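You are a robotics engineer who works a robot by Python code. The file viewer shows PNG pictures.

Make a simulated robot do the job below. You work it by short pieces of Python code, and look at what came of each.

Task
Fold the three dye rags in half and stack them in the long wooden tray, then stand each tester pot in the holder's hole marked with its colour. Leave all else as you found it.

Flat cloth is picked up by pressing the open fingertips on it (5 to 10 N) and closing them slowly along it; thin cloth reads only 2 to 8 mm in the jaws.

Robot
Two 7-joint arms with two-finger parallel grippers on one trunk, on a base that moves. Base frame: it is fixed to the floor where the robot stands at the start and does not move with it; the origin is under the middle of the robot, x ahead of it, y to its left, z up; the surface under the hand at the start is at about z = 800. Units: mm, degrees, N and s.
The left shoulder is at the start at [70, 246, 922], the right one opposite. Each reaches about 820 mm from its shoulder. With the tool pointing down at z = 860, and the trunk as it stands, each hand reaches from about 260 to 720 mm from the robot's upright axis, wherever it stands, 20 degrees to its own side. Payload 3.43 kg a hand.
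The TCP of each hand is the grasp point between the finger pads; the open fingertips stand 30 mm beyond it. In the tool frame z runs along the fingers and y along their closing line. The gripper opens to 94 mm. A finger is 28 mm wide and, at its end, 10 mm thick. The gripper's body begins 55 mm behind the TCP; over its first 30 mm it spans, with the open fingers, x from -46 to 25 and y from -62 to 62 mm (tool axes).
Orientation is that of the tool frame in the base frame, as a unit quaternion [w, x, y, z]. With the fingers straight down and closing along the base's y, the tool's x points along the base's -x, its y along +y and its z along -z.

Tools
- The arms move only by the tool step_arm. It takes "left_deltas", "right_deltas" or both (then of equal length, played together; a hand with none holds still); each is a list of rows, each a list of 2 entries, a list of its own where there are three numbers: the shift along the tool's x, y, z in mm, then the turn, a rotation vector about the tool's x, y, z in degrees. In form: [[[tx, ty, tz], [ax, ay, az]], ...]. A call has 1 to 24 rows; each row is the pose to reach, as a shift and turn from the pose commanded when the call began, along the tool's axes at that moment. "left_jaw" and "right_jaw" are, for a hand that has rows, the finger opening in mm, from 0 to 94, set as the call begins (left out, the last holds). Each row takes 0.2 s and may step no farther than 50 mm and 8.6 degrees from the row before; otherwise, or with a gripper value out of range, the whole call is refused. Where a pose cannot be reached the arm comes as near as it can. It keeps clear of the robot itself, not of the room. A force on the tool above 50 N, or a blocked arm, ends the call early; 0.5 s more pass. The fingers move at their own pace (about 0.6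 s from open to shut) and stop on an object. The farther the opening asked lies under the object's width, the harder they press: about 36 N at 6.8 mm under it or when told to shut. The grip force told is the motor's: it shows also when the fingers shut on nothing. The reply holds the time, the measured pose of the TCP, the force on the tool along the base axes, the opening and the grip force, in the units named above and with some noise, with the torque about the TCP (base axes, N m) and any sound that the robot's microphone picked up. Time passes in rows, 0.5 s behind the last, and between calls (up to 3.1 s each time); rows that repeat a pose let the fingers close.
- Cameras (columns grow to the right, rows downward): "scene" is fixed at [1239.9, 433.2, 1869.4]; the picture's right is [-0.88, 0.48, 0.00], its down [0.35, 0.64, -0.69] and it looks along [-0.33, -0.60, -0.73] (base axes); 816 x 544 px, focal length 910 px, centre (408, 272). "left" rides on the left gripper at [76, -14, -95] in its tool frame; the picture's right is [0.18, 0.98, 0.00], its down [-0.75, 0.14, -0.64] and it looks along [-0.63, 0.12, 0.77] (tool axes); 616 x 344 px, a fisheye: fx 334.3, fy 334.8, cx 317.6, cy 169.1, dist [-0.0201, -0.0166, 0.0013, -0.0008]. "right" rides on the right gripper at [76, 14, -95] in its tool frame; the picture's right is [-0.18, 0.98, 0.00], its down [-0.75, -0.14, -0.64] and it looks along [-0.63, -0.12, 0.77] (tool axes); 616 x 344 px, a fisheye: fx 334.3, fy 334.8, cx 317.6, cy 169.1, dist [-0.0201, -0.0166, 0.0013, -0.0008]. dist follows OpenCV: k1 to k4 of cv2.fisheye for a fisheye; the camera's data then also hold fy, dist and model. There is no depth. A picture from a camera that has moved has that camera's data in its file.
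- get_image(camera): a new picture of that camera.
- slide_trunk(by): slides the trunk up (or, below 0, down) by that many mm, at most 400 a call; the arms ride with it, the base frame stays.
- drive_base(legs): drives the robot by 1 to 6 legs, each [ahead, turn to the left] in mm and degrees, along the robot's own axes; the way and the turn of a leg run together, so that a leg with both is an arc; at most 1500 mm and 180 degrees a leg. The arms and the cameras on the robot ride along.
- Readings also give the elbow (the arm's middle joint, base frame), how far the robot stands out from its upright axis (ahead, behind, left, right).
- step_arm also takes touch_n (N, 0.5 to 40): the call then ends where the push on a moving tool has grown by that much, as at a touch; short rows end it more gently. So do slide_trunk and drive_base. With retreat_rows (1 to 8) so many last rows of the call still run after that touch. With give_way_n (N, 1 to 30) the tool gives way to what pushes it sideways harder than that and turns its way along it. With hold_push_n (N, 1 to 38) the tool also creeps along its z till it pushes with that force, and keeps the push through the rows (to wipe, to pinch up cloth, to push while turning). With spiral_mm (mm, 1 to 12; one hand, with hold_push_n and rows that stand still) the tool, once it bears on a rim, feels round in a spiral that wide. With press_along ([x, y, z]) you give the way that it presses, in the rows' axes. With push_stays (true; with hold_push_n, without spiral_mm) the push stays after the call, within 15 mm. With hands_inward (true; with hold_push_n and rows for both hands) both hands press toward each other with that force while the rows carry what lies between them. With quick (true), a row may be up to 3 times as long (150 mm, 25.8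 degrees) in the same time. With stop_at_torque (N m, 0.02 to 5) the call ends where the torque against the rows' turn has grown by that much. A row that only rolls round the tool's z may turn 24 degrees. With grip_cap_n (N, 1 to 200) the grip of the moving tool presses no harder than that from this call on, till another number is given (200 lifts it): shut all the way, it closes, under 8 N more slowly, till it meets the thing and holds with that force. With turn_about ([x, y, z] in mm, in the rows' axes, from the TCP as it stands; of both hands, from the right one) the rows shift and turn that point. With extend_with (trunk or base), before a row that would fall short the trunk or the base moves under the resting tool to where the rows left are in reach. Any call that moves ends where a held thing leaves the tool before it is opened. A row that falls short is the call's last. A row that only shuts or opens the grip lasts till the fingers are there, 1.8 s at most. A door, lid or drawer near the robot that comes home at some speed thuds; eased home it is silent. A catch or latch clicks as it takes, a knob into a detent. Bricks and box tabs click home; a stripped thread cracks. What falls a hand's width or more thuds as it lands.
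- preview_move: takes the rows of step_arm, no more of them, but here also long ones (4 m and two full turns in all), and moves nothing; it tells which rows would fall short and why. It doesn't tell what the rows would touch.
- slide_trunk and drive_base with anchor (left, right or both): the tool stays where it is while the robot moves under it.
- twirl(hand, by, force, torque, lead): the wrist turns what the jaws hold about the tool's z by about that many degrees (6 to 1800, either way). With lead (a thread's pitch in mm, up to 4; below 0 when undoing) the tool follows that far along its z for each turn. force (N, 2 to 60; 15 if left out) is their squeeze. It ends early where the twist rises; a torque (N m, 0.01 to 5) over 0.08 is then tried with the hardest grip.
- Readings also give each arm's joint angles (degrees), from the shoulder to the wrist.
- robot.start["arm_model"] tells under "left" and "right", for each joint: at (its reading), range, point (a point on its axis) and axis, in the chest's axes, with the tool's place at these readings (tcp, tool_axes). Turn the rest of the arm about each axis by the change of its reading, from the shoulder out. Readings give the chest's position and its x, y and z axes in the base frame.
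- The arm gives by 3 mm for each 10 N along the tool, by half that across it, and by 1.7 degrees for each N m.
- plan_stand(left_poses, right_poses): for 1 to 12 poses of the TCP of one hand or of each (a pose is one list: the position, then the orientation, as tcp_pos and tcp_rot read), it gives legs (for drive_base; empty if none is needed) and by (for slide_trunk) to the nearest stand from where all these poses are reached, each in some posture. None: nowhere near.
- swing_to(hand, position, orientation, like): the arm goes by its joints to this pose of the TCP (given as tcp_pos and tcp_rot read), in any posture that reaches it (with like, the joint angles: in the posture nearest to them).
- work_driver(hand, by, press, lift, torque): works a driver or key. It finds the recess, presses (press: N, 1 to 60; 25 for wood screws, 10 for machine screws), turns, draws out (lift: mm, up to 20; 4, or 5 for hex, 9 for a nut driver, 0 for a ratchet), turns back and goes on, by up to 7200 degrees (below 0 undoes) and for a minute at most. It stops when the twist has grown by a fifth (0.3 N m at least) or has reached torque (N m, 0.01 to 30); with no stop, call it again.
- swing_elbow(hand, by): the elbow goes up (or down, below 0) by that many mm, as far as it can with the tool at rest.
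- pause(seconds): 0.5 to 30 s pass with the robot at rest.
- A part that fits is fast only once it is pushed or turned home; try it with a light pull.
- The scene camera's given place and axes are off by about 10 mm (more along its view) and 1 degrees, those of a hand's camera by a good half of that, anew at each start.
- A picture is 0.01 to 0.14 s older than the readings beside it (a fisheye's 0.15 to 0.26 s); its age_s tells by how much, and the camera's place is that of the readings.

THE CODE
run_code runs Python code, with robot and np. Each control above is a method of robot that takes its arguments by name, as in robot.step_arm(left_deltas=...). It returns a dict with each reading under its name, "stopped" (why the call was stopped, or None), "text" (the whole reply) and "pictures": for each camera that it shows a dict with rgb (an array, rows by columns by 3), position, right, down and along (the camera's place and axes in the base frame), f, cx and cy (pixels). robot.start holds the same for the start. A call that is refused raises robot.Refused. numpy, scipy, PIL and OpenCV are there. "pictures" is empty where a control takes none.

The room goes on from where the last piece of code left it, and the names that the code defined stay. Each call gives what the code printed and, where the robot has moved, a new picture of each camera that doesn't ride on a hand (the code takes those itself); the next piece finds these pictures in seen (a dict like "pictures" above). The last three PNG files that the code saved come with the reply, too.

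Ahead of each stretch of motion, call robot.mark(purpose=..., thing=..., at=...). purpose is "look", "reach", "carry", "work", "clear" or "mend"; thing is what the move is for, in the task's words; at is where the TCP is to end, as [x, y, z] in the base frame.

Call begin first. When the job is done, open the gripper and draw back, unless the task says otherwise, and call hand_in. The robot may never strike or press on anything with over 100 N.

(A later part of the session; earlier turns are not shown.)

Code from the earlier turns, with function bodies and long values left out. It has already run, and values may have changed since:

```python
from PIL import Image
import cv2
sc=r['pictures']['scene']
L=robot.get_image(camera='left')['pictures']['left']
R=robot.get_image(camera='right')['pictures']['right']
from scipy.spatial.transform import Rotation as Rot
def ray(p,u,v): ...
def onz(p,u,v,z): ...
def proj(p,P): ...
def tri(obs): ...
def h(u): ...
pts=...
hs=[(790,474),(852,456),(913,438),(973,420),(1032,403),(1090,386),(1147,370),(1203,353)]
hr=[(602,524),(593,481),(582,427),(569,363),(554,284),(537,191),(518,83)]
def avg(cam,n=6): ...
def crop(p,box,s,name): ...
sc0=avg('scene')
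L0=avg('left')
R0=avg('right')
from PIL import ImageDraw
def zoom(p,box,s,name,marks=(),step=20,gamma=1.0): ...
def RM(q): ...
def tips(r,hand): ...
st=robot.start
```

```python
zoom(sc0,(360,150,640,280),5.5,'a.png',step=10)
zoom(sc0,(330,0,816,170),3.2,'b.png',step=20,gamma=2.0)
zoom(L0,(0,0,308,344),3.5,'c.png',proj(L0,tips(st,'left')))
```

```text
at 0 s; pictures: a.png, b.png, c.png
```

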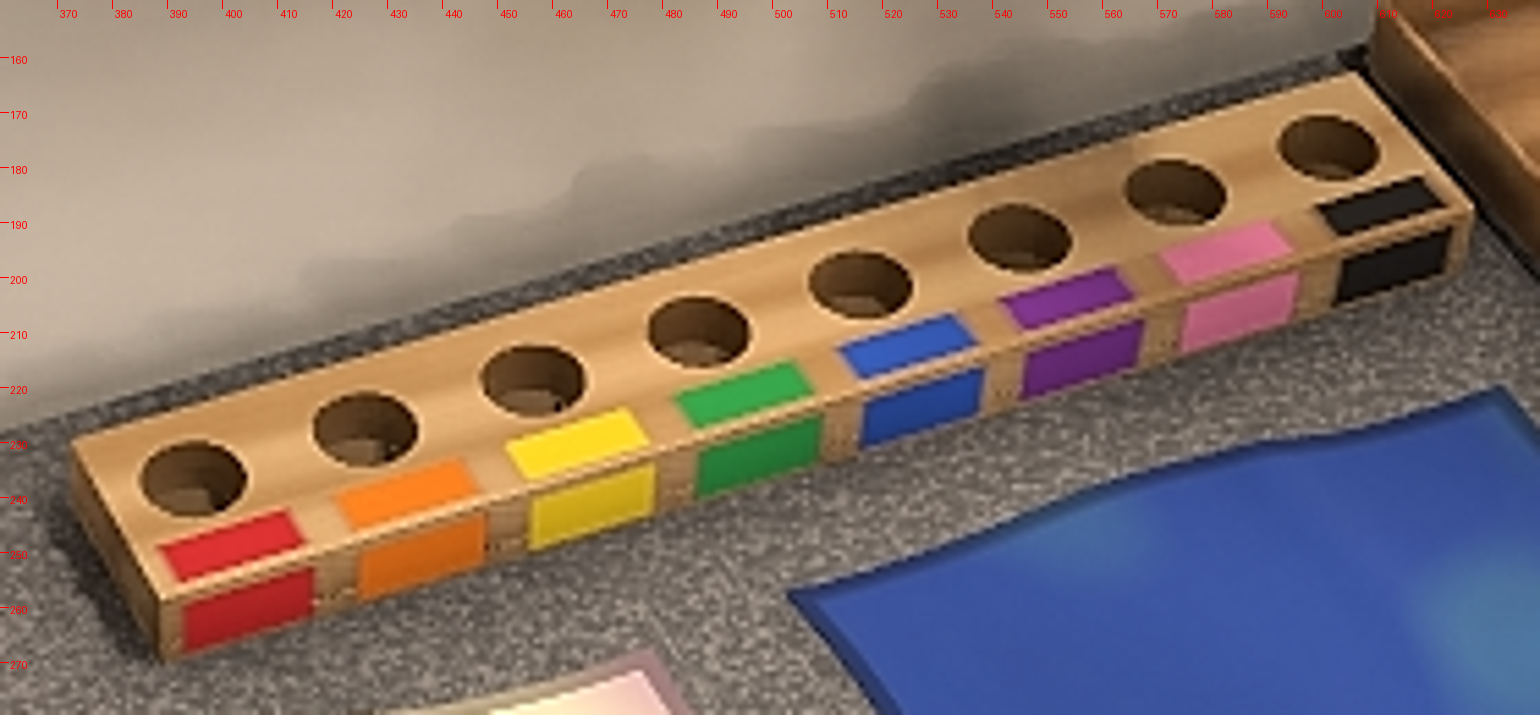

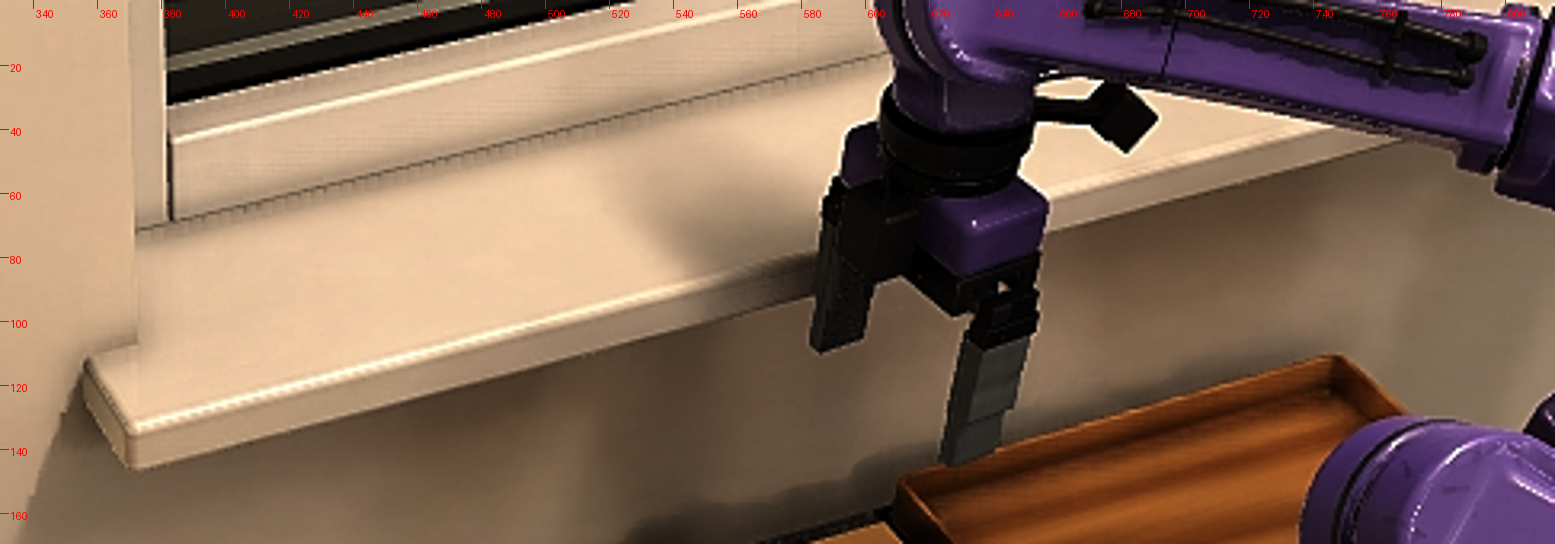

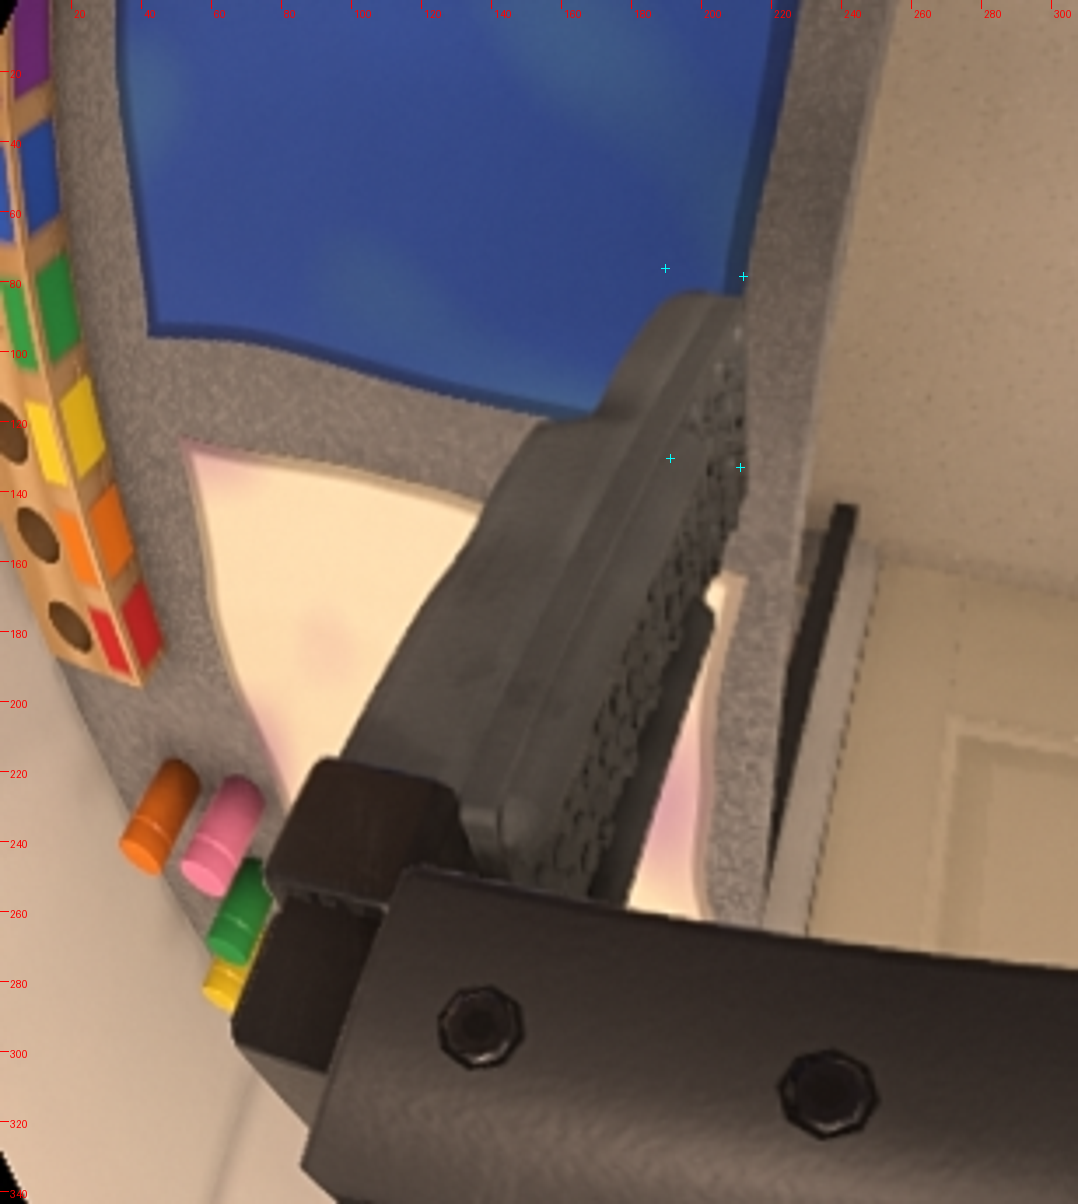

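```python
from scipy.optimize import least_squares
def Z(box,s): return lambda X,Y:(box[0]+X/s-0.5,box[1]+Y/s-0.5)
CORR={'scene':np.zeros(6),'left':np.zeros(6),'right':np.zeros(6)}
def fix(p,cam,c=None):
    c=CORR[cam] if c is None else c
    M=np.c_[p['right'],p['down'],p['along']].astype(float)
    q=dict(p); q['position']=np.array(p['position'])+M@c[:3]
    M2=M@Rot.from_rotvec(np.radians(c[3:])).as_matrix()
    q['right'],q['down'],q['along']=M2.T; return q
OBS=[] # (cam,pic,name,u,v,sigma)
KNOWN=[] # (cam,pic,P,u,v,sigma)
COL=['red','orange','yellow','green','blue','purple','pink','black']
za=Z((360,150),5.5); zr=Z((0,0),2.5); zl=Z((0,0),3.5); z2=Z((0,0),2); zc=Z((0,200),3)
for c,xy in zip(COL,[(194,479),(365,429),(533,380),(699,331),(860,284),(1020,237),(1175,192),(1329,147)]): OBS.append(('scene',sc0,'h_'+c,*za(*xy),0.4))
for c,xy in zip(COL,[(753,655),(742,601),(728,534),(712,453),(693,356),(672,239),(648,104)]): OBS.append(('right',R0,'h_'+c,*zr(*xy),0.6))
for c,xy in zip(COL,[(70,626),(38,534)]): OBS.append(('left',L0,'h_'+c,*zl(*xy),0.7))
OBS+=[('scene',sc0,'c_b1',*za(787,594),.6),('right',R0,'c_b1',*zr(902,430),.7),('left',L0,'c_b1',*zl(148,335),.7),
('scene',sc0,'c_w2',*za(652,648),.6),('right',R0,'c_w2',*zr(908,492),.8),('left',L0,'c_w2',*zl(181,437),.7),
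('scene',sc0,'c_b4',*z2(1153,745),.7),('right',R0,'c_b4',*zr(1331,411),.8),
('scene',sc0,'c_w3',*z2(1098,770),.7),('left',L0,'c_w3',*zl(746,574),.8)]
for n,xy in zip(['c_y1','c_y2','c_y3','c_y4','c_w1','c_w4','c_b2','c_b3'],[(291,741),(612,643),(718,905),(358,1027),(667,621),(781,875),(1267,441),(1436,650)]): OBS.append(('scene',sc0,n,*z2(*xy),.7))
def tp(r,hand,x,y,z=30): return np.array(r[hand+'_tcp_pos'])+RM(r[hand+'_tcp_rot'])@np.array([x,y,z])
z9=Z((570,60),9); z8=Z((680,230),8)
KNOWN+=[('scene',sc0,tp(st,'right',-13.5,-47,29),*z9(148,457),.7),('scene',sc0,tp(st,'right',13.5,-47,29),*z9(270,410),.7),('scene',sc0,tp(st,'right',-13.5,47,29),*z9(480,748),.7),
('scene',sc0,tp(st,'left',-13.5,-47,29),*z8(147,372),.7),('scene',sc0,tp(st,'left',13.5,-47,29),*z8(266,320),.7),('scene',sc0,tp(st,'left',-13.5,47,29),*z8(545,757),.7),
('right',R0,tp(st,'right',13.5,-47,29),*zr(497,298),3),('right',R0,tp(st,'right',-13.5,-47,29),*zr(550,413),3),('right',R0,tp(st,'right',13.5,47,29),*zr(1058,207),3),('right',R0,tp(st,'right',-13.5,47,29),*zr(1060,345),3),
('left',L0,tp(st,'left',13.5,-47,29),*zl(745,296),3),('left',L0,tp(st,'left',-13.5,-47,29),*zl(746,495),3),('left',L0,tp(st,'left',13.5,47,29),*z2(880,241),3),('left',L0,tp(st,'left',-13.5,47,29),*z2(839,335),3)]
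ZT=[800,5]
def BA(verbose=True):
    names=sorted({o[2] for o in OBS if not o[2].startswith('h_')})
    init=[]
    for n in names:
        o=[x for x in OBS if x[2]==n][0]; init+=list(onz(o[1],o[3],o[4],860 if n.startswith('p_') else 800))
    x0=np.r_[np.zeros(18),746,-515,-7,56,822,800,860,init]
    def unpack(x):
        C={'scene':x[:6],'left':x[6:12],'right':x[12:18]}
        P={n:x[25+3*i:28+3*i] for i,n in enumerate(names)}
        a=np.radians(x[20])
        for i,c in enumerate(COL): P['h_'+c]=np.array([x[18]-i*x[21]*np.cos(a),x[19]-i*x[21]*np.sin(a),x[22]])
        return C,P
    def res(x):
        C,P=unpack(x); r=[]
        for cam,p,n,u,v,s in OBS: r+=list((proj(fix(p,cam,C[cam]),P[n])[0]-(u,v))/s)
        for cam,p,X,u,v,s in KNOWN: r+=list((proj(fix(p,cam,C[cam]),X)[0]-(u,v))/s)
        r+=list(C['scene']/[6,6,10,.6,.6,.6])+list(C['left']/[3,3,4,.4,.4,.4])+list(C['right']/[3,3,4,.4,.4,.4])
        for n in names:
            if n.startswith('c_'): r.append((P[n][2]-x[23]-1.5)/1.)
            if n.startswith('p_'): r.append((P[n][2]-x[24])/.3)
        r.append((x[23]-ZT[0])/ZT[1]); r.append((x[24]-860)/30)
        return np.array(r)
    s=least_squares(res,x0,loss='soft_l1'); C,P=unpack(s.x)
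    for k in C: CORR[k]=C[k].copy()
    if verbose:
        print({k:v.round(2).tolist() for k,v in C.items()}); print('holder',s.x[18:25].round(2).tolist(),'rms',np.sqrt(np.mean(s.fun**2)))
        f=s.fun
        for i,o in enumerate(OBS):
            if np.abs(f[2*i:2*i+2]).max()>2: print('  big',o[0],o[2],f[2*i:2*i+2]*o[5])
    return P,s
P,s=BA()
for k,v in P.items(): print(k,v)
print(s.fun[2*len(OBS):2*len(OBS)+2*len(KNOWN)])
```

```text
{'scene': [0.67, -1.2, 1.04, 0.13, 0.15, -0.1], 'left': [-2.54, -3.58, 6.66, -0.28, -0.46, 0.68], 'right': [2.13, -3.5, 2.87, -0.62, -0.19, -0.33]}
holder [741.7, -512.81, -5.82, 55.89, 827.22, 799.75, 860.0] rms 0.4972459439011675
c_b1 [ 597.6 -407.7  802.3]
c_b2 [ 351.9 -377.2  801.2]
c_b3 [ 385.  -129.2  801.2]
c_b4 [ 630.  -158.7  801.4]
c_w1 [ 890.6 -438.2  801.2]
c_w2 [ 644.2 -408.2  801.1]
c_w3 [ 676.8 -160.2  800.1]
c_w4 [ 921.6 -190.6  801.2]
c_y1 [1182.7 -464.6  801.2]
c_y2 [ 937.4 -438.1  801.2]
c_y3 [ 970.5 -190.   801.2]
c_y4 [1215.5 -219.5  801.2]
h_red [ 741.7 -512.8  827.2]
h_orange [ 686.1 -507.1  827.2]
h_yellow [ 630.5 -501.5  827.2]
h_green [ 574.9 -495.8  827.2]
h_blue [ 519.3 -490.1  827.2]
h_purple [ 463.7 -484.5  827.2]
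h_pink [ 408.1 -478.8  827.2]
h_black [ 352.5 -473.1  827.2]
[ 0.1 -0.7  0.2 -0.2 -0.3 -0.7 -0.5  0.8  0.4  0.  -0.4 -0.2  1.3 -0.3  1.   0.  -0.1  0.  -0.3 -0.4  0.3  0.1  0.3 -0.5 -0.3 -0.4 -0.4 -0. ]
at 0 s; pictures: none, as the robot has not moved
```

```python
S=fix(sc0,'scene'); Rr=fix(R0,'right'); Ll=fix(L0,'left')
a=onz(S,*zc(192,340),800); b=onz(S,*za(1338,50),800); print('back edge',a,b,np.degrees(np.arctan2(*(a-b)[[1,0]])))
c=onz(S,*z8(535,755),800); d=onz(S,*zc(1075,785),800); print('front',c,d,np.degrees(np.arctan2(*(d-c)[[1,0]])))
e=onz(S,*zc(305,890),800); print('end',a,e,np.degrees(np.arctan2(*(e-a)[[1,0]])))
TH=-6.3
def setframe(th):
    global U,V,TH
    TH=th;U=np.array([np.cos(np.radians(th)),np.sin(np.radians(th)),0]);V=np.array([-U[1],U[0],0])
setframe(TH)
def T(P): P=np.array(P,float); return np.stack([P@U,P@V,P[...,2]],-1)
def B(u,v,z): return u*U+v*V+np.array([0,0,z])
print(T(a),T(b),T(c),T(d),T(e))
def line2(o1,o2):
    # intersect two view planes
    ns=[];ds=[]
    for p,pa,pb in (o1,o2):
        n=np.cross(ray(p,*pa),ray(p,*pb)); n/=np.linalg.norm(n); ns.append(n); ds.append(n@p['position'])
    out=[]
    for u in (300,500,700):
        out.append(T(np.linalg.solve(np.array(ns+[U]),np.array(ds+[u]))))
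    return np.array(out)
zb=Z((330,0),3.2)
print('sill bottom',line2((S,zb(135,470),zb(1400,140)),(Rr,zr(220,0),zr(370,410))))
print('sill top',line2((S,zb(135,435),zb(1330,130)),(Rr,zr(120,0),zr(305,490))))
for z in (980,1000,1020,1040): print(z,T(onz(S,*zb(135,435),z)),T(onz(S,*zb(86,360),z)))
z4=Z((560,80),4)
for z in (820,830): print('tray',[T(onz(S,*z4(*q),z)) for q in [(203,280),(752,122),(440,548),(700,462)]])
print('tray foot',T(onz(S,*z4(432,584),800)),T(onz(S,*z4(198,335),800)), 'floor', T(onz(S,*z4(742,168),805)))
for k,v in P.items(): print(k,T(v))
```

```text
back edge [1259.6 -633.8  800. ] [ 296.  -535.5  800. ] -5.822346745695219
front [ 344.  -109.6  800. ] [ 977.5 -178.3  800. ] -6.189265077976879
end [1259.6 -633.8  800. ] [1296.4 -292.1  800. ] 83.84099828772496
[1321.5 -491.7  800. ] [ 353.  -499.8  800. ] [354.  -71.2 800. ] [991.1 -69.9 800. ] [1320.7 -148.1  800. ]
sill bottom [[ 300.  -460.9 1001.1]
 [ 500.  -455.3 1004.5]
 [ 700.  -449.7 1008. ]]
sill top [[ 300.  -463.1 1018.6]
 [ 500.  -506.9  981.4]
 [ 700.  -550.7  944.2]]
980 [ 799.5 -507.1  980. ] [ 800.8 -573.3  980. ]
1000 [ 808.2 -483.  1000. ] [ 809.4 -547.7 1000. ]
1020 [ 816.8 -458.9 1020. ] [ 818.  -522.1 1020. ]
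1040 [ 825.4 -434.7 1040. ] [ 826.6 -496.4 1040. ]
tray [array([ 342.5, -497.2,  820. ]), array([  36.4, -501.3,  820. ]), array([ 343.2, -304.6,  820. ]), array([ 208.2, -308.1,  820. ])]
tray [array([ 350.5, -487.1,  830. ]), array([  47.3, -491.1,  830. ]), array([ 351.2, -296.3,  830. ]), array([ 217.5, -299.8,  830. ])]
tray foot [ 343.  -303.4  800. ] [ 349.3 -483.9  800. ] floor [  47.  -488.1  805. ]
c_b1 [ 638.7 -339.6  802.3]
c_b2 [ 391.1 -336.3  801.2]
c_b3 [396.9 -86.2 801.2]
c_b4 [643.6 -88.6 801.4]
c_w1 [ 933.3 -337.8  801.2]
c_w2 [ 685.1 -335.   801.1]
c_w3 [690.3 -85.  800.1]
c_w4 [937.  -88.3 801.2]
c_y1 [1226.6 -332.   801.2]
c_y2 [ 979.8 -332.6  801.2]
c_y3 [985.5 -82.3 801.2]
c_y4 [1232.3  -84.8  801.2]
h_red [ 793.5 -428.3  827.2]
h_orange [ 737.6 -428.8  827.2]
h_yellow [ 681.7 -429.3  827.2]
h_green [ 625.8 -429.7  827.2]
h_blue [ 569.9 -430.2  827.2]
h_purple [ 514.1 -430.7  827.2]
h_pink [ 458.2 -431.1  827.2]
h_black [ 402.3 -431.6  827.2]
at 0 s; pictures: none, as the robot has not moved
```

```python
setframe(-6.0)
g=[]
for z,c in ((200,(255,0,0)),(300,(0,255,0))):
    for x in range(-300,301,100):
        for y in range(-300,301,100):
            g.append((*proj(S,[x,y,z])[0],c))
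zoom(sc0,(600,320,816,544),5,'a.png',g,step=20,gamma=0.7)
zoom(sc0,(0,430,250,544),5,'b.png',step=20)
print(proj(S,[[0,0,200],[0,0,300],[200,-200,200],[200,-200,300]]))
```

```text
[[829.7 485.9]
 [846.8 460. ]
 [690.5 452.7]
 [701.6 426.2]]
at 0 s; pictures: a.png, b.png
```

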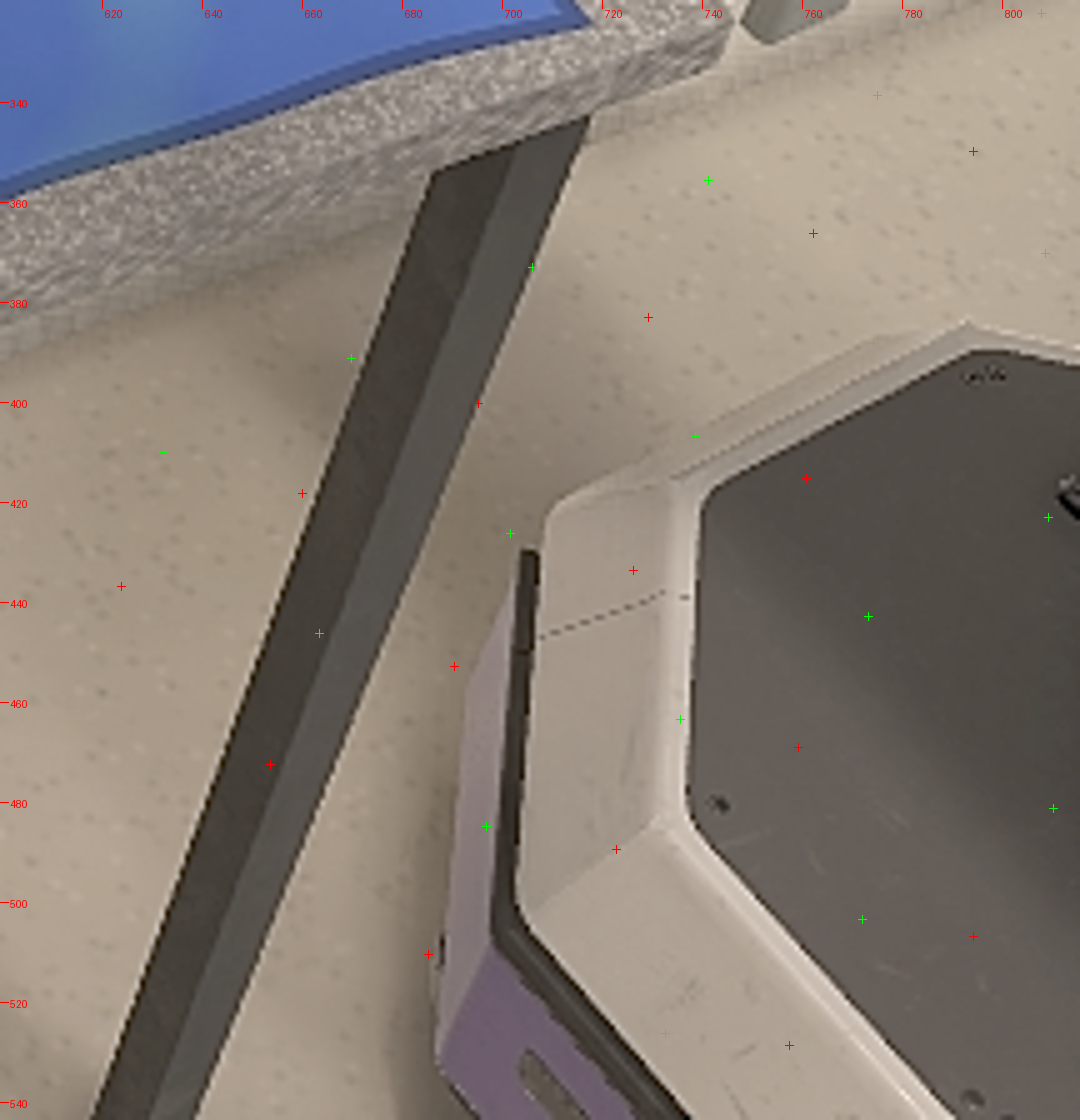

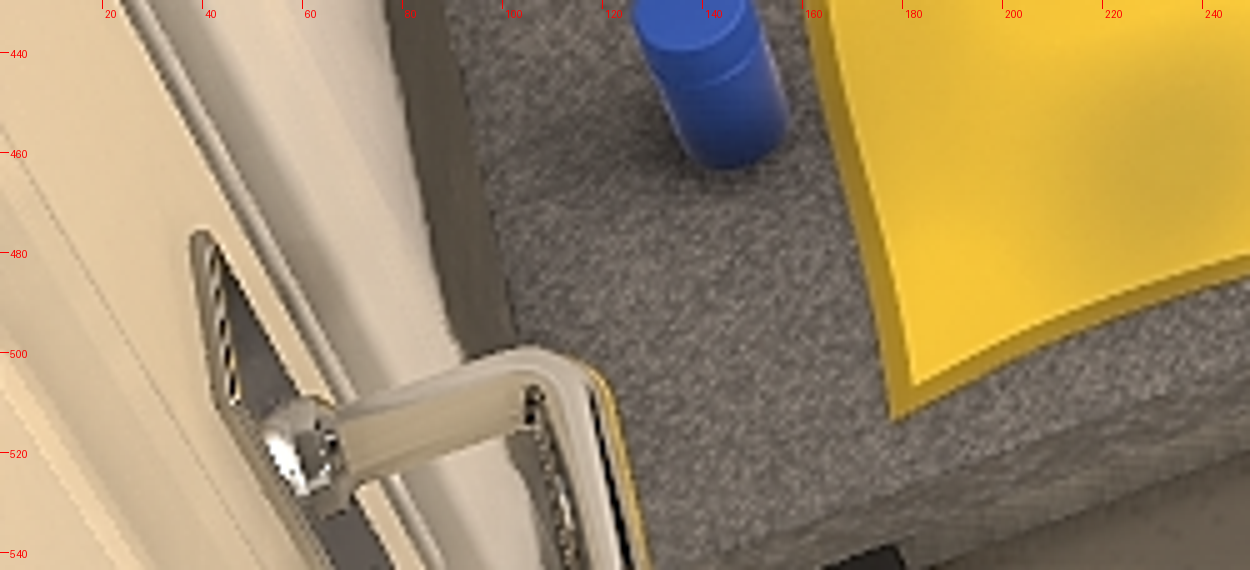

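```python
z5=Z((600,320),5)
for z in (100,150,200,250,300):
    print(z,[onz(S,*z5(*q),z)[:2].round().tolist() for q in [(550,510),(520,905),(880,335),(440,1065),(470,685),(705,495),(690,815),(975,350)]])
# table leg: edges are vertical lines
def vline(p,a,b):
    # where the image line a-b (vertical edge) lies: azimuth only
    return T(onz(p,*a,740)),T(onz(p,*a,700))
print(vline(S,z5(432,175),None),vline(S,z5(515,145),None),vline(S,z5(590,118),None))
print('back leg foot',T(onz(S,*z2(1098,862),0)),'far front leg foot',T(onz(Ll,*zl(845,505),0)))
z6=Z((0,430),5)
for z in (950,1000,1050,1100): print(z,T(onz(S,*z6(300,445),z)),T(onz(S,*z6(590,370),z)))
print('door floor',T(onz(Ll,*z2(505,318),0)),T(onz(Ll,*z2(838,385),0)))
AM=st['arm_model']
def fk(hand,q,full=False):
    m=AM[hand]; Rm=np.eye(3); t=np.zeros(3); pts=[];axs=[]
    for i in range(7):
        p=np.array(m['point'][i]);a=np.array(m['axis'][i]);a=a/np.linalg.norm(a)
        pts.append(Rm@p+t);axs.append(Rm@a)
        Ri=Rot.from_rotvec(a*np.radians(q[i]-m['at'][i])).as_matrix()
        t=Rm@(p-Ri@p)+t; Rm=Rm@Ri
    P=Rm@np.array(m['tcp'])+t; M=Rm@np.array(m['tool_axes']).T
    return (P,M,np.array(pts),np.array(axs)) if full else (P,M)
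for hd in ('left','right'):
    P_,M_,pts,axs=fk(hd,np.zeros(7),True); print(hd,P_,'\n',M_,'\n',pts,'\n',axs.round(2).tolist())
```

```text
100 [[43.0, -282.0], [193.0, -131.0], [-164.0, -283.0], [274.0, -90.0], [138.0, -227.0], [-26.0, -254.0], [98.0, -129.0], [-198.0, -254.0]]
150 [[77.0, -262.0], [223.0, -115.0], [-125.0, -262.0], [301.0, -75.0], [169.0, -208.0], [9.0, -234.0], [130.0, -114.0], [-157.0, -235.0]]
200 [[110.0, -241.0], [252.0, -100.0], [-85.0, -242.0], [328.0, -60.0], [201.0, -190.0], [45.0, -215.0], [162.0, -98.0], [-117.0, -216.0]]
250 [[144.0, -221.0], [282.0, -84.0], [-45.0, -222.0], [355.0, -45.0], [232.0, -171.0], [81.0, -195.0], [194.0, -82.0], [-76.0, -196.0]]
300 [[178.0, -201.0], [311.0, -68.0], [-6.0, -202.0], [383.0, -31.0], [263.0, -152.0], [117.0, -176.0], [227.0, -66.0], [-36.0, -177.0]]
(array([434.4, -93.1, 740. ]), array([ 407.7, -116.2,  700. ])) (array([403. , -93.2, 740. ]), array([ 375.3, -116.3,  700. ])) (array([374.4, -93.2, 740. ]), array([ 345.6, -116.3,  700. ]))
back leg foot [ 386.3 -451.8    0. ] far front leg foot [1266.  -120.1    0. ]
950 [1348.4  -44.7  950. ] [1285.9  -38.5  950. ]
1000 [1339.6  -11.8 1000. ] [1280.5   -6.  1000. ]
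1050 [1330.8   21.  1050. ] [1275.1   26.5 1050. ]
1100 [1322.    53.9 1100. ] [1269.7   59.  1100. ]
door floor [1330.5  -62.6    0. ] [1317.8  723.2    0. ]
left [  70.1  246.4 -813.9] 
 [[-1.  0.  0.]
 [ 0.  1. -0.]
 [-0. -0. -1.]] 
 [[  69.9  177.2    0.1]
 [  69.8  246.4    0.2]
 [  69.9  246.4  -86.7]
 [  40.3  246.5 -289.4]
 [  69.9  246.4 -396.4]
 [  70.   246.3 -623.9]
 [  70.   246.3 -678.9]] 
 [[0.0, -1.0, 0.0], [1.0, 0.0, 0.0], [-0.0, -0.0, 1.0], [0.0, 1.0, 0.0], [-0.0, -0.0, 1.0], [-0.0, -0.87, 0.5], [-0.0, 0.0, 1.0]]
right [  70.1 -246.2 -813.9] 
 [[-1. -0.  0.]
 [-0.  1. -0.]
 [-0. -0. -1.]] 
 [[  69.9 -176.9    0.1]
 [  69.9 -246.1    0.1]
 [  69.9 -246.1  -86.7]
 [  40.2 -246.2 -289.4]
 [  69.9 -246.2 -396.4]
 [  70.  -246.3 -623.9]
 [  70.  -246.2 -678.9]] 
 [[0.0, -1.0, 0.0], [-1.0, 0.0, -0.0], [0.0, -0.0, -1.0], [-0.0, 1.0, -0.0], [0.0, -0.0, -1.0], [0.0, -0.87, -0.5], [0.0, -0.0, -1.0]]
at 0 s; pictures: none, as the robot has not moved
```

```python
def ortho(p,ur,vr,z,s=2.,name=None,grid=50,marks=()):
    # top view as the robot sees it facing the table: left = +u, up = -v
    us=np.arange(ur[1],ur[0],-1/s); vs=np.arange(vr[0],vr[1],1/s)
    UU,VV=np.meshgrid(us,vs); Pw=UU.reshape(-1,1)*U+VV.reshape(-1,1)*V+[0,0,z]
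    q=proj(p,Pw).astype(np.float32)
    im=cv2.remap(p['rgb'],q[:,0].reshape(UU.shape),q[:,1].reshape(UU.shape),cv2.INTER_CUBIC)
    raw=im.copy(); I=Image.fromarray(im); d=ImageDraw.Draw(I)
    if grid:
        for u in range(int(np.ceil(ur[0]/grid))*grid,int(ur[1]),grid):
            x=(ur[1]-u)*s; d.text((x+2,2),str(u),fill=(255,0,0))
            for v in range(int(np.ceil(vr[0]/grid))*grid,int(vr[1]),grid):
                y=(v-vr[0])*s; d.line([(x-3,y),(x+3,y)],fill=(255,0,0)); d.line([(x,y-3),(x,y+3)],fill=(255,0,0))
        for v in range(int(np.ceil(vr[0]/grid))*grid,int(vr[1]),grid): d.text((2,(v-vr[0])*s),str(v),fill=(255,0,0))
    for m in marks:
        x=(ur[1]-m[0])*s;y=(m[1]-vr[0])*s; r=m[2]*s if len(m)>2 else 3
        d.ellipse([x-r,y-r,x+r,y+r],outline=(0,255,255))
    if name: I.save(name)
    return raw,us,vs
raw,us,vs=ortho(S,(340,1340),(-520,-50),801.5,1.8,'a.png')
zoom(sc0,(130,310,380,520),6,'b.png',step=0)
hsv=cv2.cvtColor(cv2.GaussianBlur(raw,(0,0),1.5),cv2.COLOR_RGB2HSV).astype(int)
for n,uc,m in (('blue',518,(hsv[...,1]>90)&(hsv[...,0]>90)),('white',811,hsv[...,2]>200),('yellow',1106,(hsv[...,1]>150)&(hsv[...,0]>15)&(hsv[...,0]<35))):
    m=m&(abs(us[None,:]-uc)<140)&(vs[:,None]>-360)&(vs[:,None]<-72)
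    out=[]
    for du in (-110,-95,-60,-30,0,30,60,95,110):
        j=np.argmin(abs(us-uc-du)); w=vs[m[:,j]]; out.append((du,round(w.min()),round(w.max()),round((w.min()+w.max())/2,1)))
    i=np.argmin(abs(vs+210)); w=us[m[i]]; print(n,out,'u',w.min(),w.max())
```

```text
blue [(-110, -338, -91, np.float64(-214.2)), (-95, -338, -93, np.float64(-215.6)), (-60, -342, -97, np.float64(-219.2)), (-30, -346, -97, np.float64(-221.7)), (0, -348, -97, np.float64(-222.2)), (30, -346, -98, np.float64(-221.7)), (60, -343, -99, np.float64(-221.1)), (95, -342, -97, np.float64(-219.7)), (110, -342, -94, np.float64(-218.3))] u 387.2222222220489 638.8888888887614
white [(-110, -332, -96, np.float64(-213.6)), (-95, -332, -98, np.float64(-215.0)), (-60, -336, -101, np.float64(-218.3)), (-30, -341, -102, np.float64(-221.4)), (0, -342, -102, np.float64(-221.7)), (30, -340, -103, np.float64(-221.4)), (60, -337, -104, np.float64(-220.6)), (95, -336, -102, np.float64(-219.2)), (110, -337, -100, np.float64(-218.3))] u 681.6666666665469 926.6666666665915
yellow [(-110, -336, -88, np.float64(-212.2)), (-95, -336, -91, np.float64(-213.6)), (-60, -339, -94, np.float64(-216.9)), (-30, -344, -95, np.float64(-219.4)), (0, -347, -94, np.float64(-220.6)), (30, -344, -97, np.float64(-220.6)), (60, -342, -98, np.float64(-220.0)), (95, -341, -96, np.float64(-218.3)), (110, -340, -93, np.float64(-216.7))] u 975.5555555554893 1226.666666666646
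at 0 s; pictures: a.png, b.png
```

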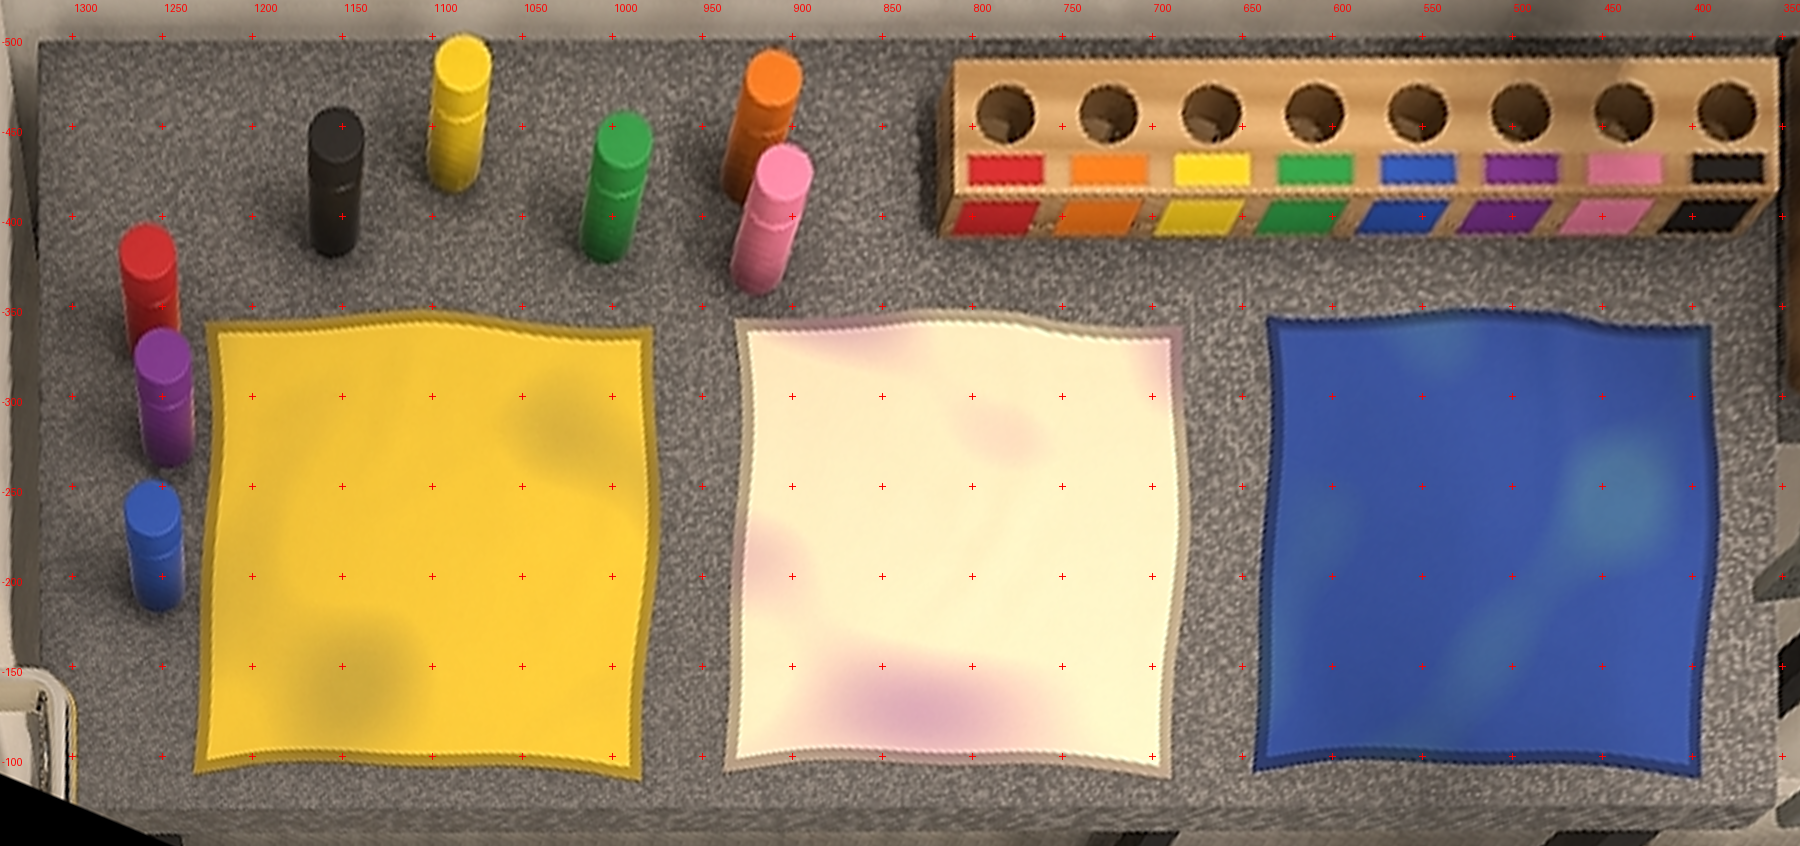

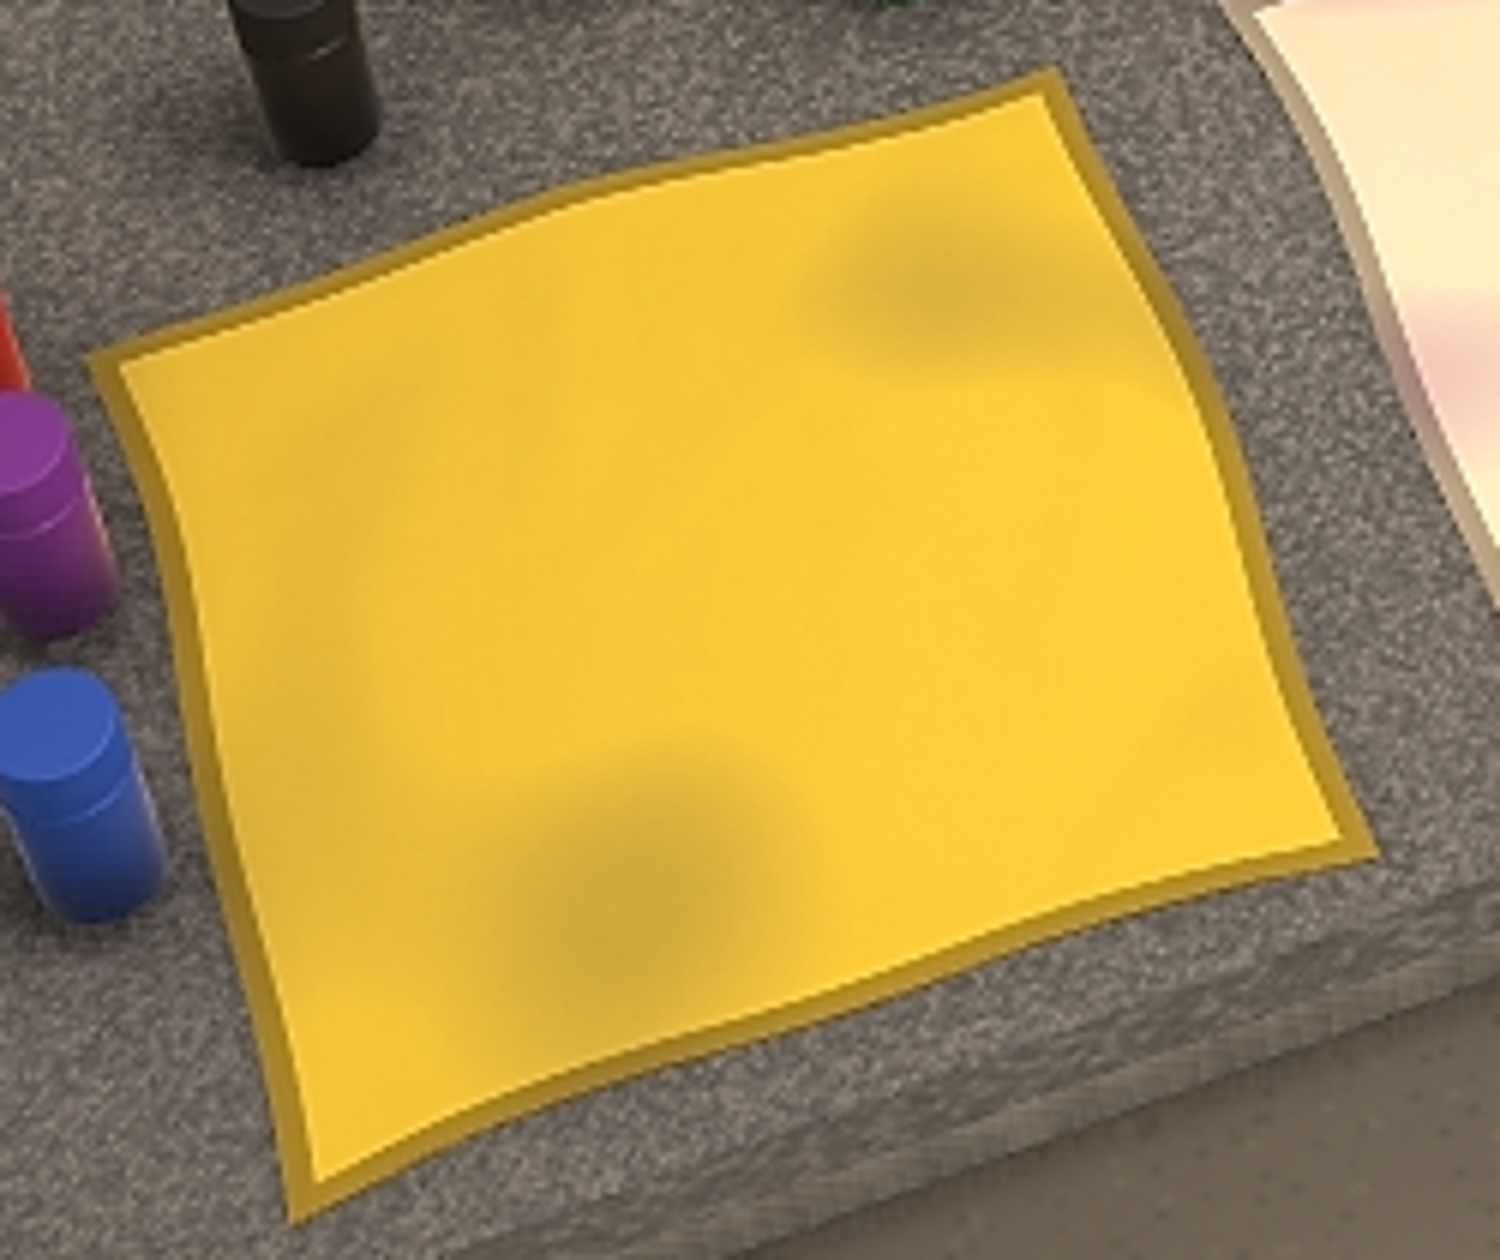

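```python
def rod(a,t):
    K=np.array([[0,-a[2],a[1]],[a[2],0,-a[0]],[-a[1],a[0],0]]); return np.eye(3)+np.sin(t)*K+(1-np.cos(t))*K@K
MOD={}
for hd in ('left','right'):
    m=AM[hd]; ax=np.array(m['axis']); ax/=np.linalg.norm(ax,axis=1)[:,None]
    u_,_,vt=np.linalg.svd(np.array(m['tool_axes']).T)
    MOD[hd]=dict(p=np.array(m['point']),a=ax,at=np.array(m['at']),tcp=np.array(m['tcp']),M=u_@vt,rng=np.array(m['range']))
def fk(hand,q):
    m=MOD[hand]; Rm=np.eye(3); t=np.zeros(3); pts=np.zeros((7,3));axs=np.zeros((7,3)); dq=np.radians(q-m['at'])
    for i in range(7):
        p=m['p'][i];a=m['a'][i]; pts[i]=Rm@p+t;axs[i]=Rm@a
        Ri=rod(a,dq[i]); t=Rm@(p-Ri@p)+t; Rm=Rm@Ri
    return Rm@m['tcp']+t,Rm@m['M'],pts,axs
def logR(Rm):
    return cv2.Rodrigues(np.ascontiguousarray(Rm))[0].ravel()
def ik(hand,P,M,q0,it=60,null=0.15):
    q=np.array(q0,float); rg=MOD[hand]['rng']; mid=rg.mean(1); half=(rg[:,1]-rg[:,0])/2
    for k in range(it):
        p,m,pts,axs=fk(hand,q); e=np.r_[P-p,200*logR(M@m.T)]
        J=np.r_[np.cross(axs,p-pts).T,200*axs.T]
        Ji=J.T@np.linalg.inv(J@J.T+100*np.eye(6)); dq=Ji@e
        if null and k<it-8:
            x=(q-mid)/half; g=-x**5/half*100
            dq+=null*(np.eye(7)-np.linalg.pinv(J)@J)@g
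        dq=np.degrees(dq); s=np.abs(dq).max()
        if s>12: dq*=12/s
        q=np.clip(q+dq,rg[:,0]+1,rg[:,1]-1)
        if s<0.02: break
    p,m,pts,axs=fk(hand,q)
    return q,np.linalg.norm(np.r_[P-p,200*logR(M@m.T)]),np.min(np.minimum(q-rg[:,0],rg[:,1]-q)),pts
def Rz(d): return rod(np.array([0,0,1.]),np.radians(d))
TW=Rz(TH) # table -> base
def ori(xdir,tilt=0,tdir=-90):
    # tool down with its x toward table heading xdir, then fingers leaned by tilt toward table heading tdir (result in table axes)
    x=Rz(xdir)@[1,0,0]; z=np.array([0,0,-1.]); M=np.c_[x,np.cross(z,x),z]
    d=Rz(tdir)@[1,0,0]; return rod(np.cross(z,d),np.radians(tilt))@M
def tochest(stand,P,M):
    u,v,ph,zc_=stand; Rb=Rz(ph); return Rb.T@(np.array(P)-[u,v,zc_]),Rb.T@M
def fromchest(stand,P):
    u,v,ph,zc_=stand; return P@Rz(ph).T+[u,v,zc_]
def tipp(tip,M): return np.array(tip)-30*M[:,2]
def ragseq(hand,uc,xdir,sp,st_):
    sg=1 if hand=='left' else -1; out=[]
    for s,tip,tl in [(sp,(uc+sg*97,-216,850),0),(sp,(uc+sg*97,-216,800),0),(sp,(uc+sg*97,-216,970),0),(st_,(195+sg*97,-330,980),25),(st_,(195+sg*97,-445,910),45),(st_,(195+sg*97,-355,815),48),(st_,(195+sg*97,-300,900),45)]:
        M=ori(xdir,tl); out.append((s,tipp(tip,M),M))
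    return out
def track(hand,seq,q0,verbose=False):
    q=q0; worst=0; mm=999; prev=None; res=[]
    for s,P_,M in seq:
        Pc,Mc=tochest(s,P_,M)
        if prev is not None:
            w=logR(Mc@prev[1].T); n=4
            for k in range(1,n):
                th=np.linalg.norm(w)*k/n
                q,e,mg,pts=ik(hand,prev[0]+(Pc-prev[0])*k/n,rod(w/max(np.linalg.norm(w),1e-9),th)@prev[1],q,15); worst=max(worst,e); mm=min(mm,mg)
        q,e,mg,pts=ik(hand,Pc,Mc,q,60 if prev is None else 25); prev=(Pc,Mc); worst=max(worst,e); mm=min(mm,mg); res.append(q)
        if verbose: print('  ',q.round(),'e%.1f m%.0f'%(e,mg),'elbow',fromchest(s,pts[3]).round())
    return worst,mm,res
rs=np.random.RandomState(0)
def postures(hand,s,P_,M,n=25):
    Pc,Mc=tochest(s,P_,M); rg=MOD[hand]['rng']; out=[]
    for i in range(n):
        q,e,mg,pts=ik(hand,Pc,Mc,rg[:,0]+(rg[:,1]-rg[:,0])*(0.15+0.7*rs.rand(7)),80)
        if e<1 and not any(np.abs(q-o).max()<25 for o in out): out.append(q)
    return out
import time
t0=time.time()
for zc_ in (1000,1200):
  s=(520,215,-105,zc_)
  for hd in ('left','right'):
    for xd in (0,180):
        seq=ragseq(hd,518,xd,s,s)
        for q in postures(hd,*seq[0],14):
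            w,mm,res=track(hd,seq,q); print(zc_,hd,xd,q.round(),res[4].round(),'err %.1f margin %.0f'%(w,mm),'elb',fromchest(s,fk(hd,q)[2][3]).round())
print(time.time()-t0)
```

```text
1000 left 0 [113.  63.  79. 127.  68. 111. 133.] [103.  -7.  80.  52.  36.  93. 141.] err 0.0 margin 15 elb [ 937. -123. 1056.]
1000 left 0 [ -47.  121. -123.  127.   80.   99.  136.] [ -65.  146. -105.   81.   37.   96.  156.] err 315.8 margin 1 elb [ 931. -109. 1106.]
1000 left 0 [ 129.   60.   62.  127.  -40. -102.   18.] [108.  -8.  72.  52. -82. -88.  16.] err 0.0 margin 15 elb [ 933. -112. 1094.]
1000 left 0 [167.  24.  18. 127. -18. -61. -22.] [108.  -8.  72.  52. -82. -88.  16.] err 0.0 margin 15 elb [ 825.  -30. 1254.]
1000 left 180 [123.  61.  68. 127.  74. 105. -46.] [107.  -8.  73.  52.  45.  89. -36.] err 0.0 margin 15 elb [ 936. -117. 1080.]
1000 left 180 [166.  28.  20. 127. -22. -64. 162.] [131. -22.  20.  54. -28. -56. 171.] err 191.7 margin 1 elb [ 839.  -38. 1245.]
1000 right 0 [115.  16.  75.  97.  84.  97. -59.] [105.  43.  77.  75.  71.  56. -83.] err 0.0 margin 31 elb [ 145.  -29. 1113.]
1000 right 0 [ 94.  17.  97.  97.  54. 120. -66.] [105.  43.  78.  75.  71.  56. -84.] err 0.0 margin 31 elb [ 134.  -48. 1024.]
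1000 right 0 [140.   3.  49.  97. -16. -72. 154.] [125.  35.  45.  75. -59. -39. 118.] err 0.0 margin 17 elb [ 220.   14. 1209.]
1000 right 180 [134.   8.  56.  97. -23. -78. -18.] [106.  43.  76.  75. -78. -55. -54.] err 0.0 margin 31 elb [ 193.    1. 1188.]
1000 right 180 [105.  18.  85.  97.  71. 107. 119.] [104.  43.  80.  75.  70.  57.  96.] err 0.0 margin 31 elb [ 136.  -39. 1073.]
1200 left 0 [ 61.  61.  98. 124.  38. 100. 137.] [ 73. -10.  92.  46.   5.  84. 148.] err 0.0 margin 13 elb [ 933. -120. 1122.]
1200 left 0 [108.  52.  47. 123. -78. -71.  14.] [  86.  -12.   67.   46. -104.  -75.   22.] err 0.0 margin 11 elb [ 898. -157. 1240.]
1200 left 0 [ 137.  -16.    1.  123. -142.   19.   71.] [ 118.  -22.  -21.   89. -163.   11.  164.] err 582.4 margin 1 elb [ 606.  -98. 1384.]
1200 left 0 [136.  -3.   6. 124.  -6. -15. -55.] [  88.  -13.   63.   46. -101.  -73.   22.] err 0.0 margin 10 elb [ 665. -124. 1389.]
1200 left 0 [ 77.  61.  80. 123. -80. -91.  17.] [  85.  -12.   68.   46. -105.  -76.   22.] err 0.0 margin 11 elb [ 929. -134. 1158.]
1200 left 0 [ 91.  59.  65. 124.  53.  83. 148.] [ 74. -10.  91.  46.   6.  84. 148.] err 0.0 margin 13 elb [ 920. -145. 1190.]
1200 left 180 [137.  -6.   5. 124.   7. -15. 113.] [116. -22. -11.  69. -19. -23. 171.] err 566.8 margin 1 elb [ 651. -119. 1389.]
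1200 left 180 [ 32.  54. 129. 124.  18. 118. -59.] [ 82. -11.  74.  46.  25.  78. -23.] err 0.0 margin 12 elb [ 924.  -85. 1050.]
1200 left 180 [ 59.  61. 100. 124.  37. 101. -43.] [ 83. -11.  73.  46.  27.  78. -23.] err 0.0 margin 12 elb [ 933. -118. 1118.]
1200 left 180 [  71.   61.   87.  123.  -81.  -94. -162.] [  85.  -12.   68.   46. -105.  -76. -158.] err 0.0 margin 7 elb [ 931. -129. 1144.]
1200 left 180 [ 86.  60.  71. 124.  50.  86. -34.] [ 84. -11.  71.  46.  29.  77. -22.] err 0.0 margin 12 elb [ 924. -141. 1178.]
1200 left 180 [113.  49.  41. 124.  68.  65. -23.] [ 85. -12.  68.  46.  32.  76. -21.] err 0.0 margin 11 elb [ 886. -161. 1260.]
1200 left 180 [ 108.   52.   47.  123.  -78.  -71. -166.] [  85.  -12.   67.   46. -105.  -75. -158.] err 0.0 margin 6 elb [ 899. -157. 1240.]
1200 right 0 [ 61.  16. 101.  93.  24. 114. -69.] [ 83.  41.  78.  71.  60.  35. -69.] err 0.0 margin 36 elb [ 149.  -19. 1065.]
1200 right 0 [104.   6.  54.  93.  86.  66. -45.] [ 89.  39.  69.  71.  65.  31. -65.] err 0.0 margin 32 elb [ 183.  -64. 1251.]
1200 right 0 [119.  -9.  37.  93. -35. -46. 153.] [111.  20.  21.  71. -52.  -3. 108.] err 0.0 margin 13 elb [ 257.  -56. 1315.]
1200 right 0 [ 85.  15.  75.  93.  58.  88. -51.] [ 86.  40.  73.  71.  62.  33. -67.] err 0.0 margin 35 elb [ 144.  -52. 1167.]
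1200 right 180 [ 90.  13.  69.  93. -68. -82.  -2.] [  88.   39.   69.   71. -100.  -31.  -50.] err 0.0 margin 22 elb [ 151.  -57. 1191.]
1200 right 180 [ 63.  16.  99.  93.  27. 112. 113.] [ 78.  41.  87.  71.  55.  39. 107.] err 0.0 margin 36 elb [ 147.  -22. 1072.]
1200 right 180 [112.  -1.  45.  93. -48. -55. -17.] [ 90.  39.  66.  71. -99. -30. -49.] err 0.0 margin 22 elb [ 218.  -62. 1289.]
1200 right 180 [ 94.  12.  65.  93.  71.  78. 133.] [ 81.  41.  81.  71.  58.  37. 110.] err 0.0 margin 36 elb [ 157.  -59. 1206.]
1200 right 180 [ 39.   7. 125.  93. -18. 140.  81.] [ 76.  41.  89.  71.  54.  40. 106.] err 0.0 margin 36 elb [205.  26. 984.]
2.8075575828552246
at 0 s; pictures: none, as the robot has not moved
```

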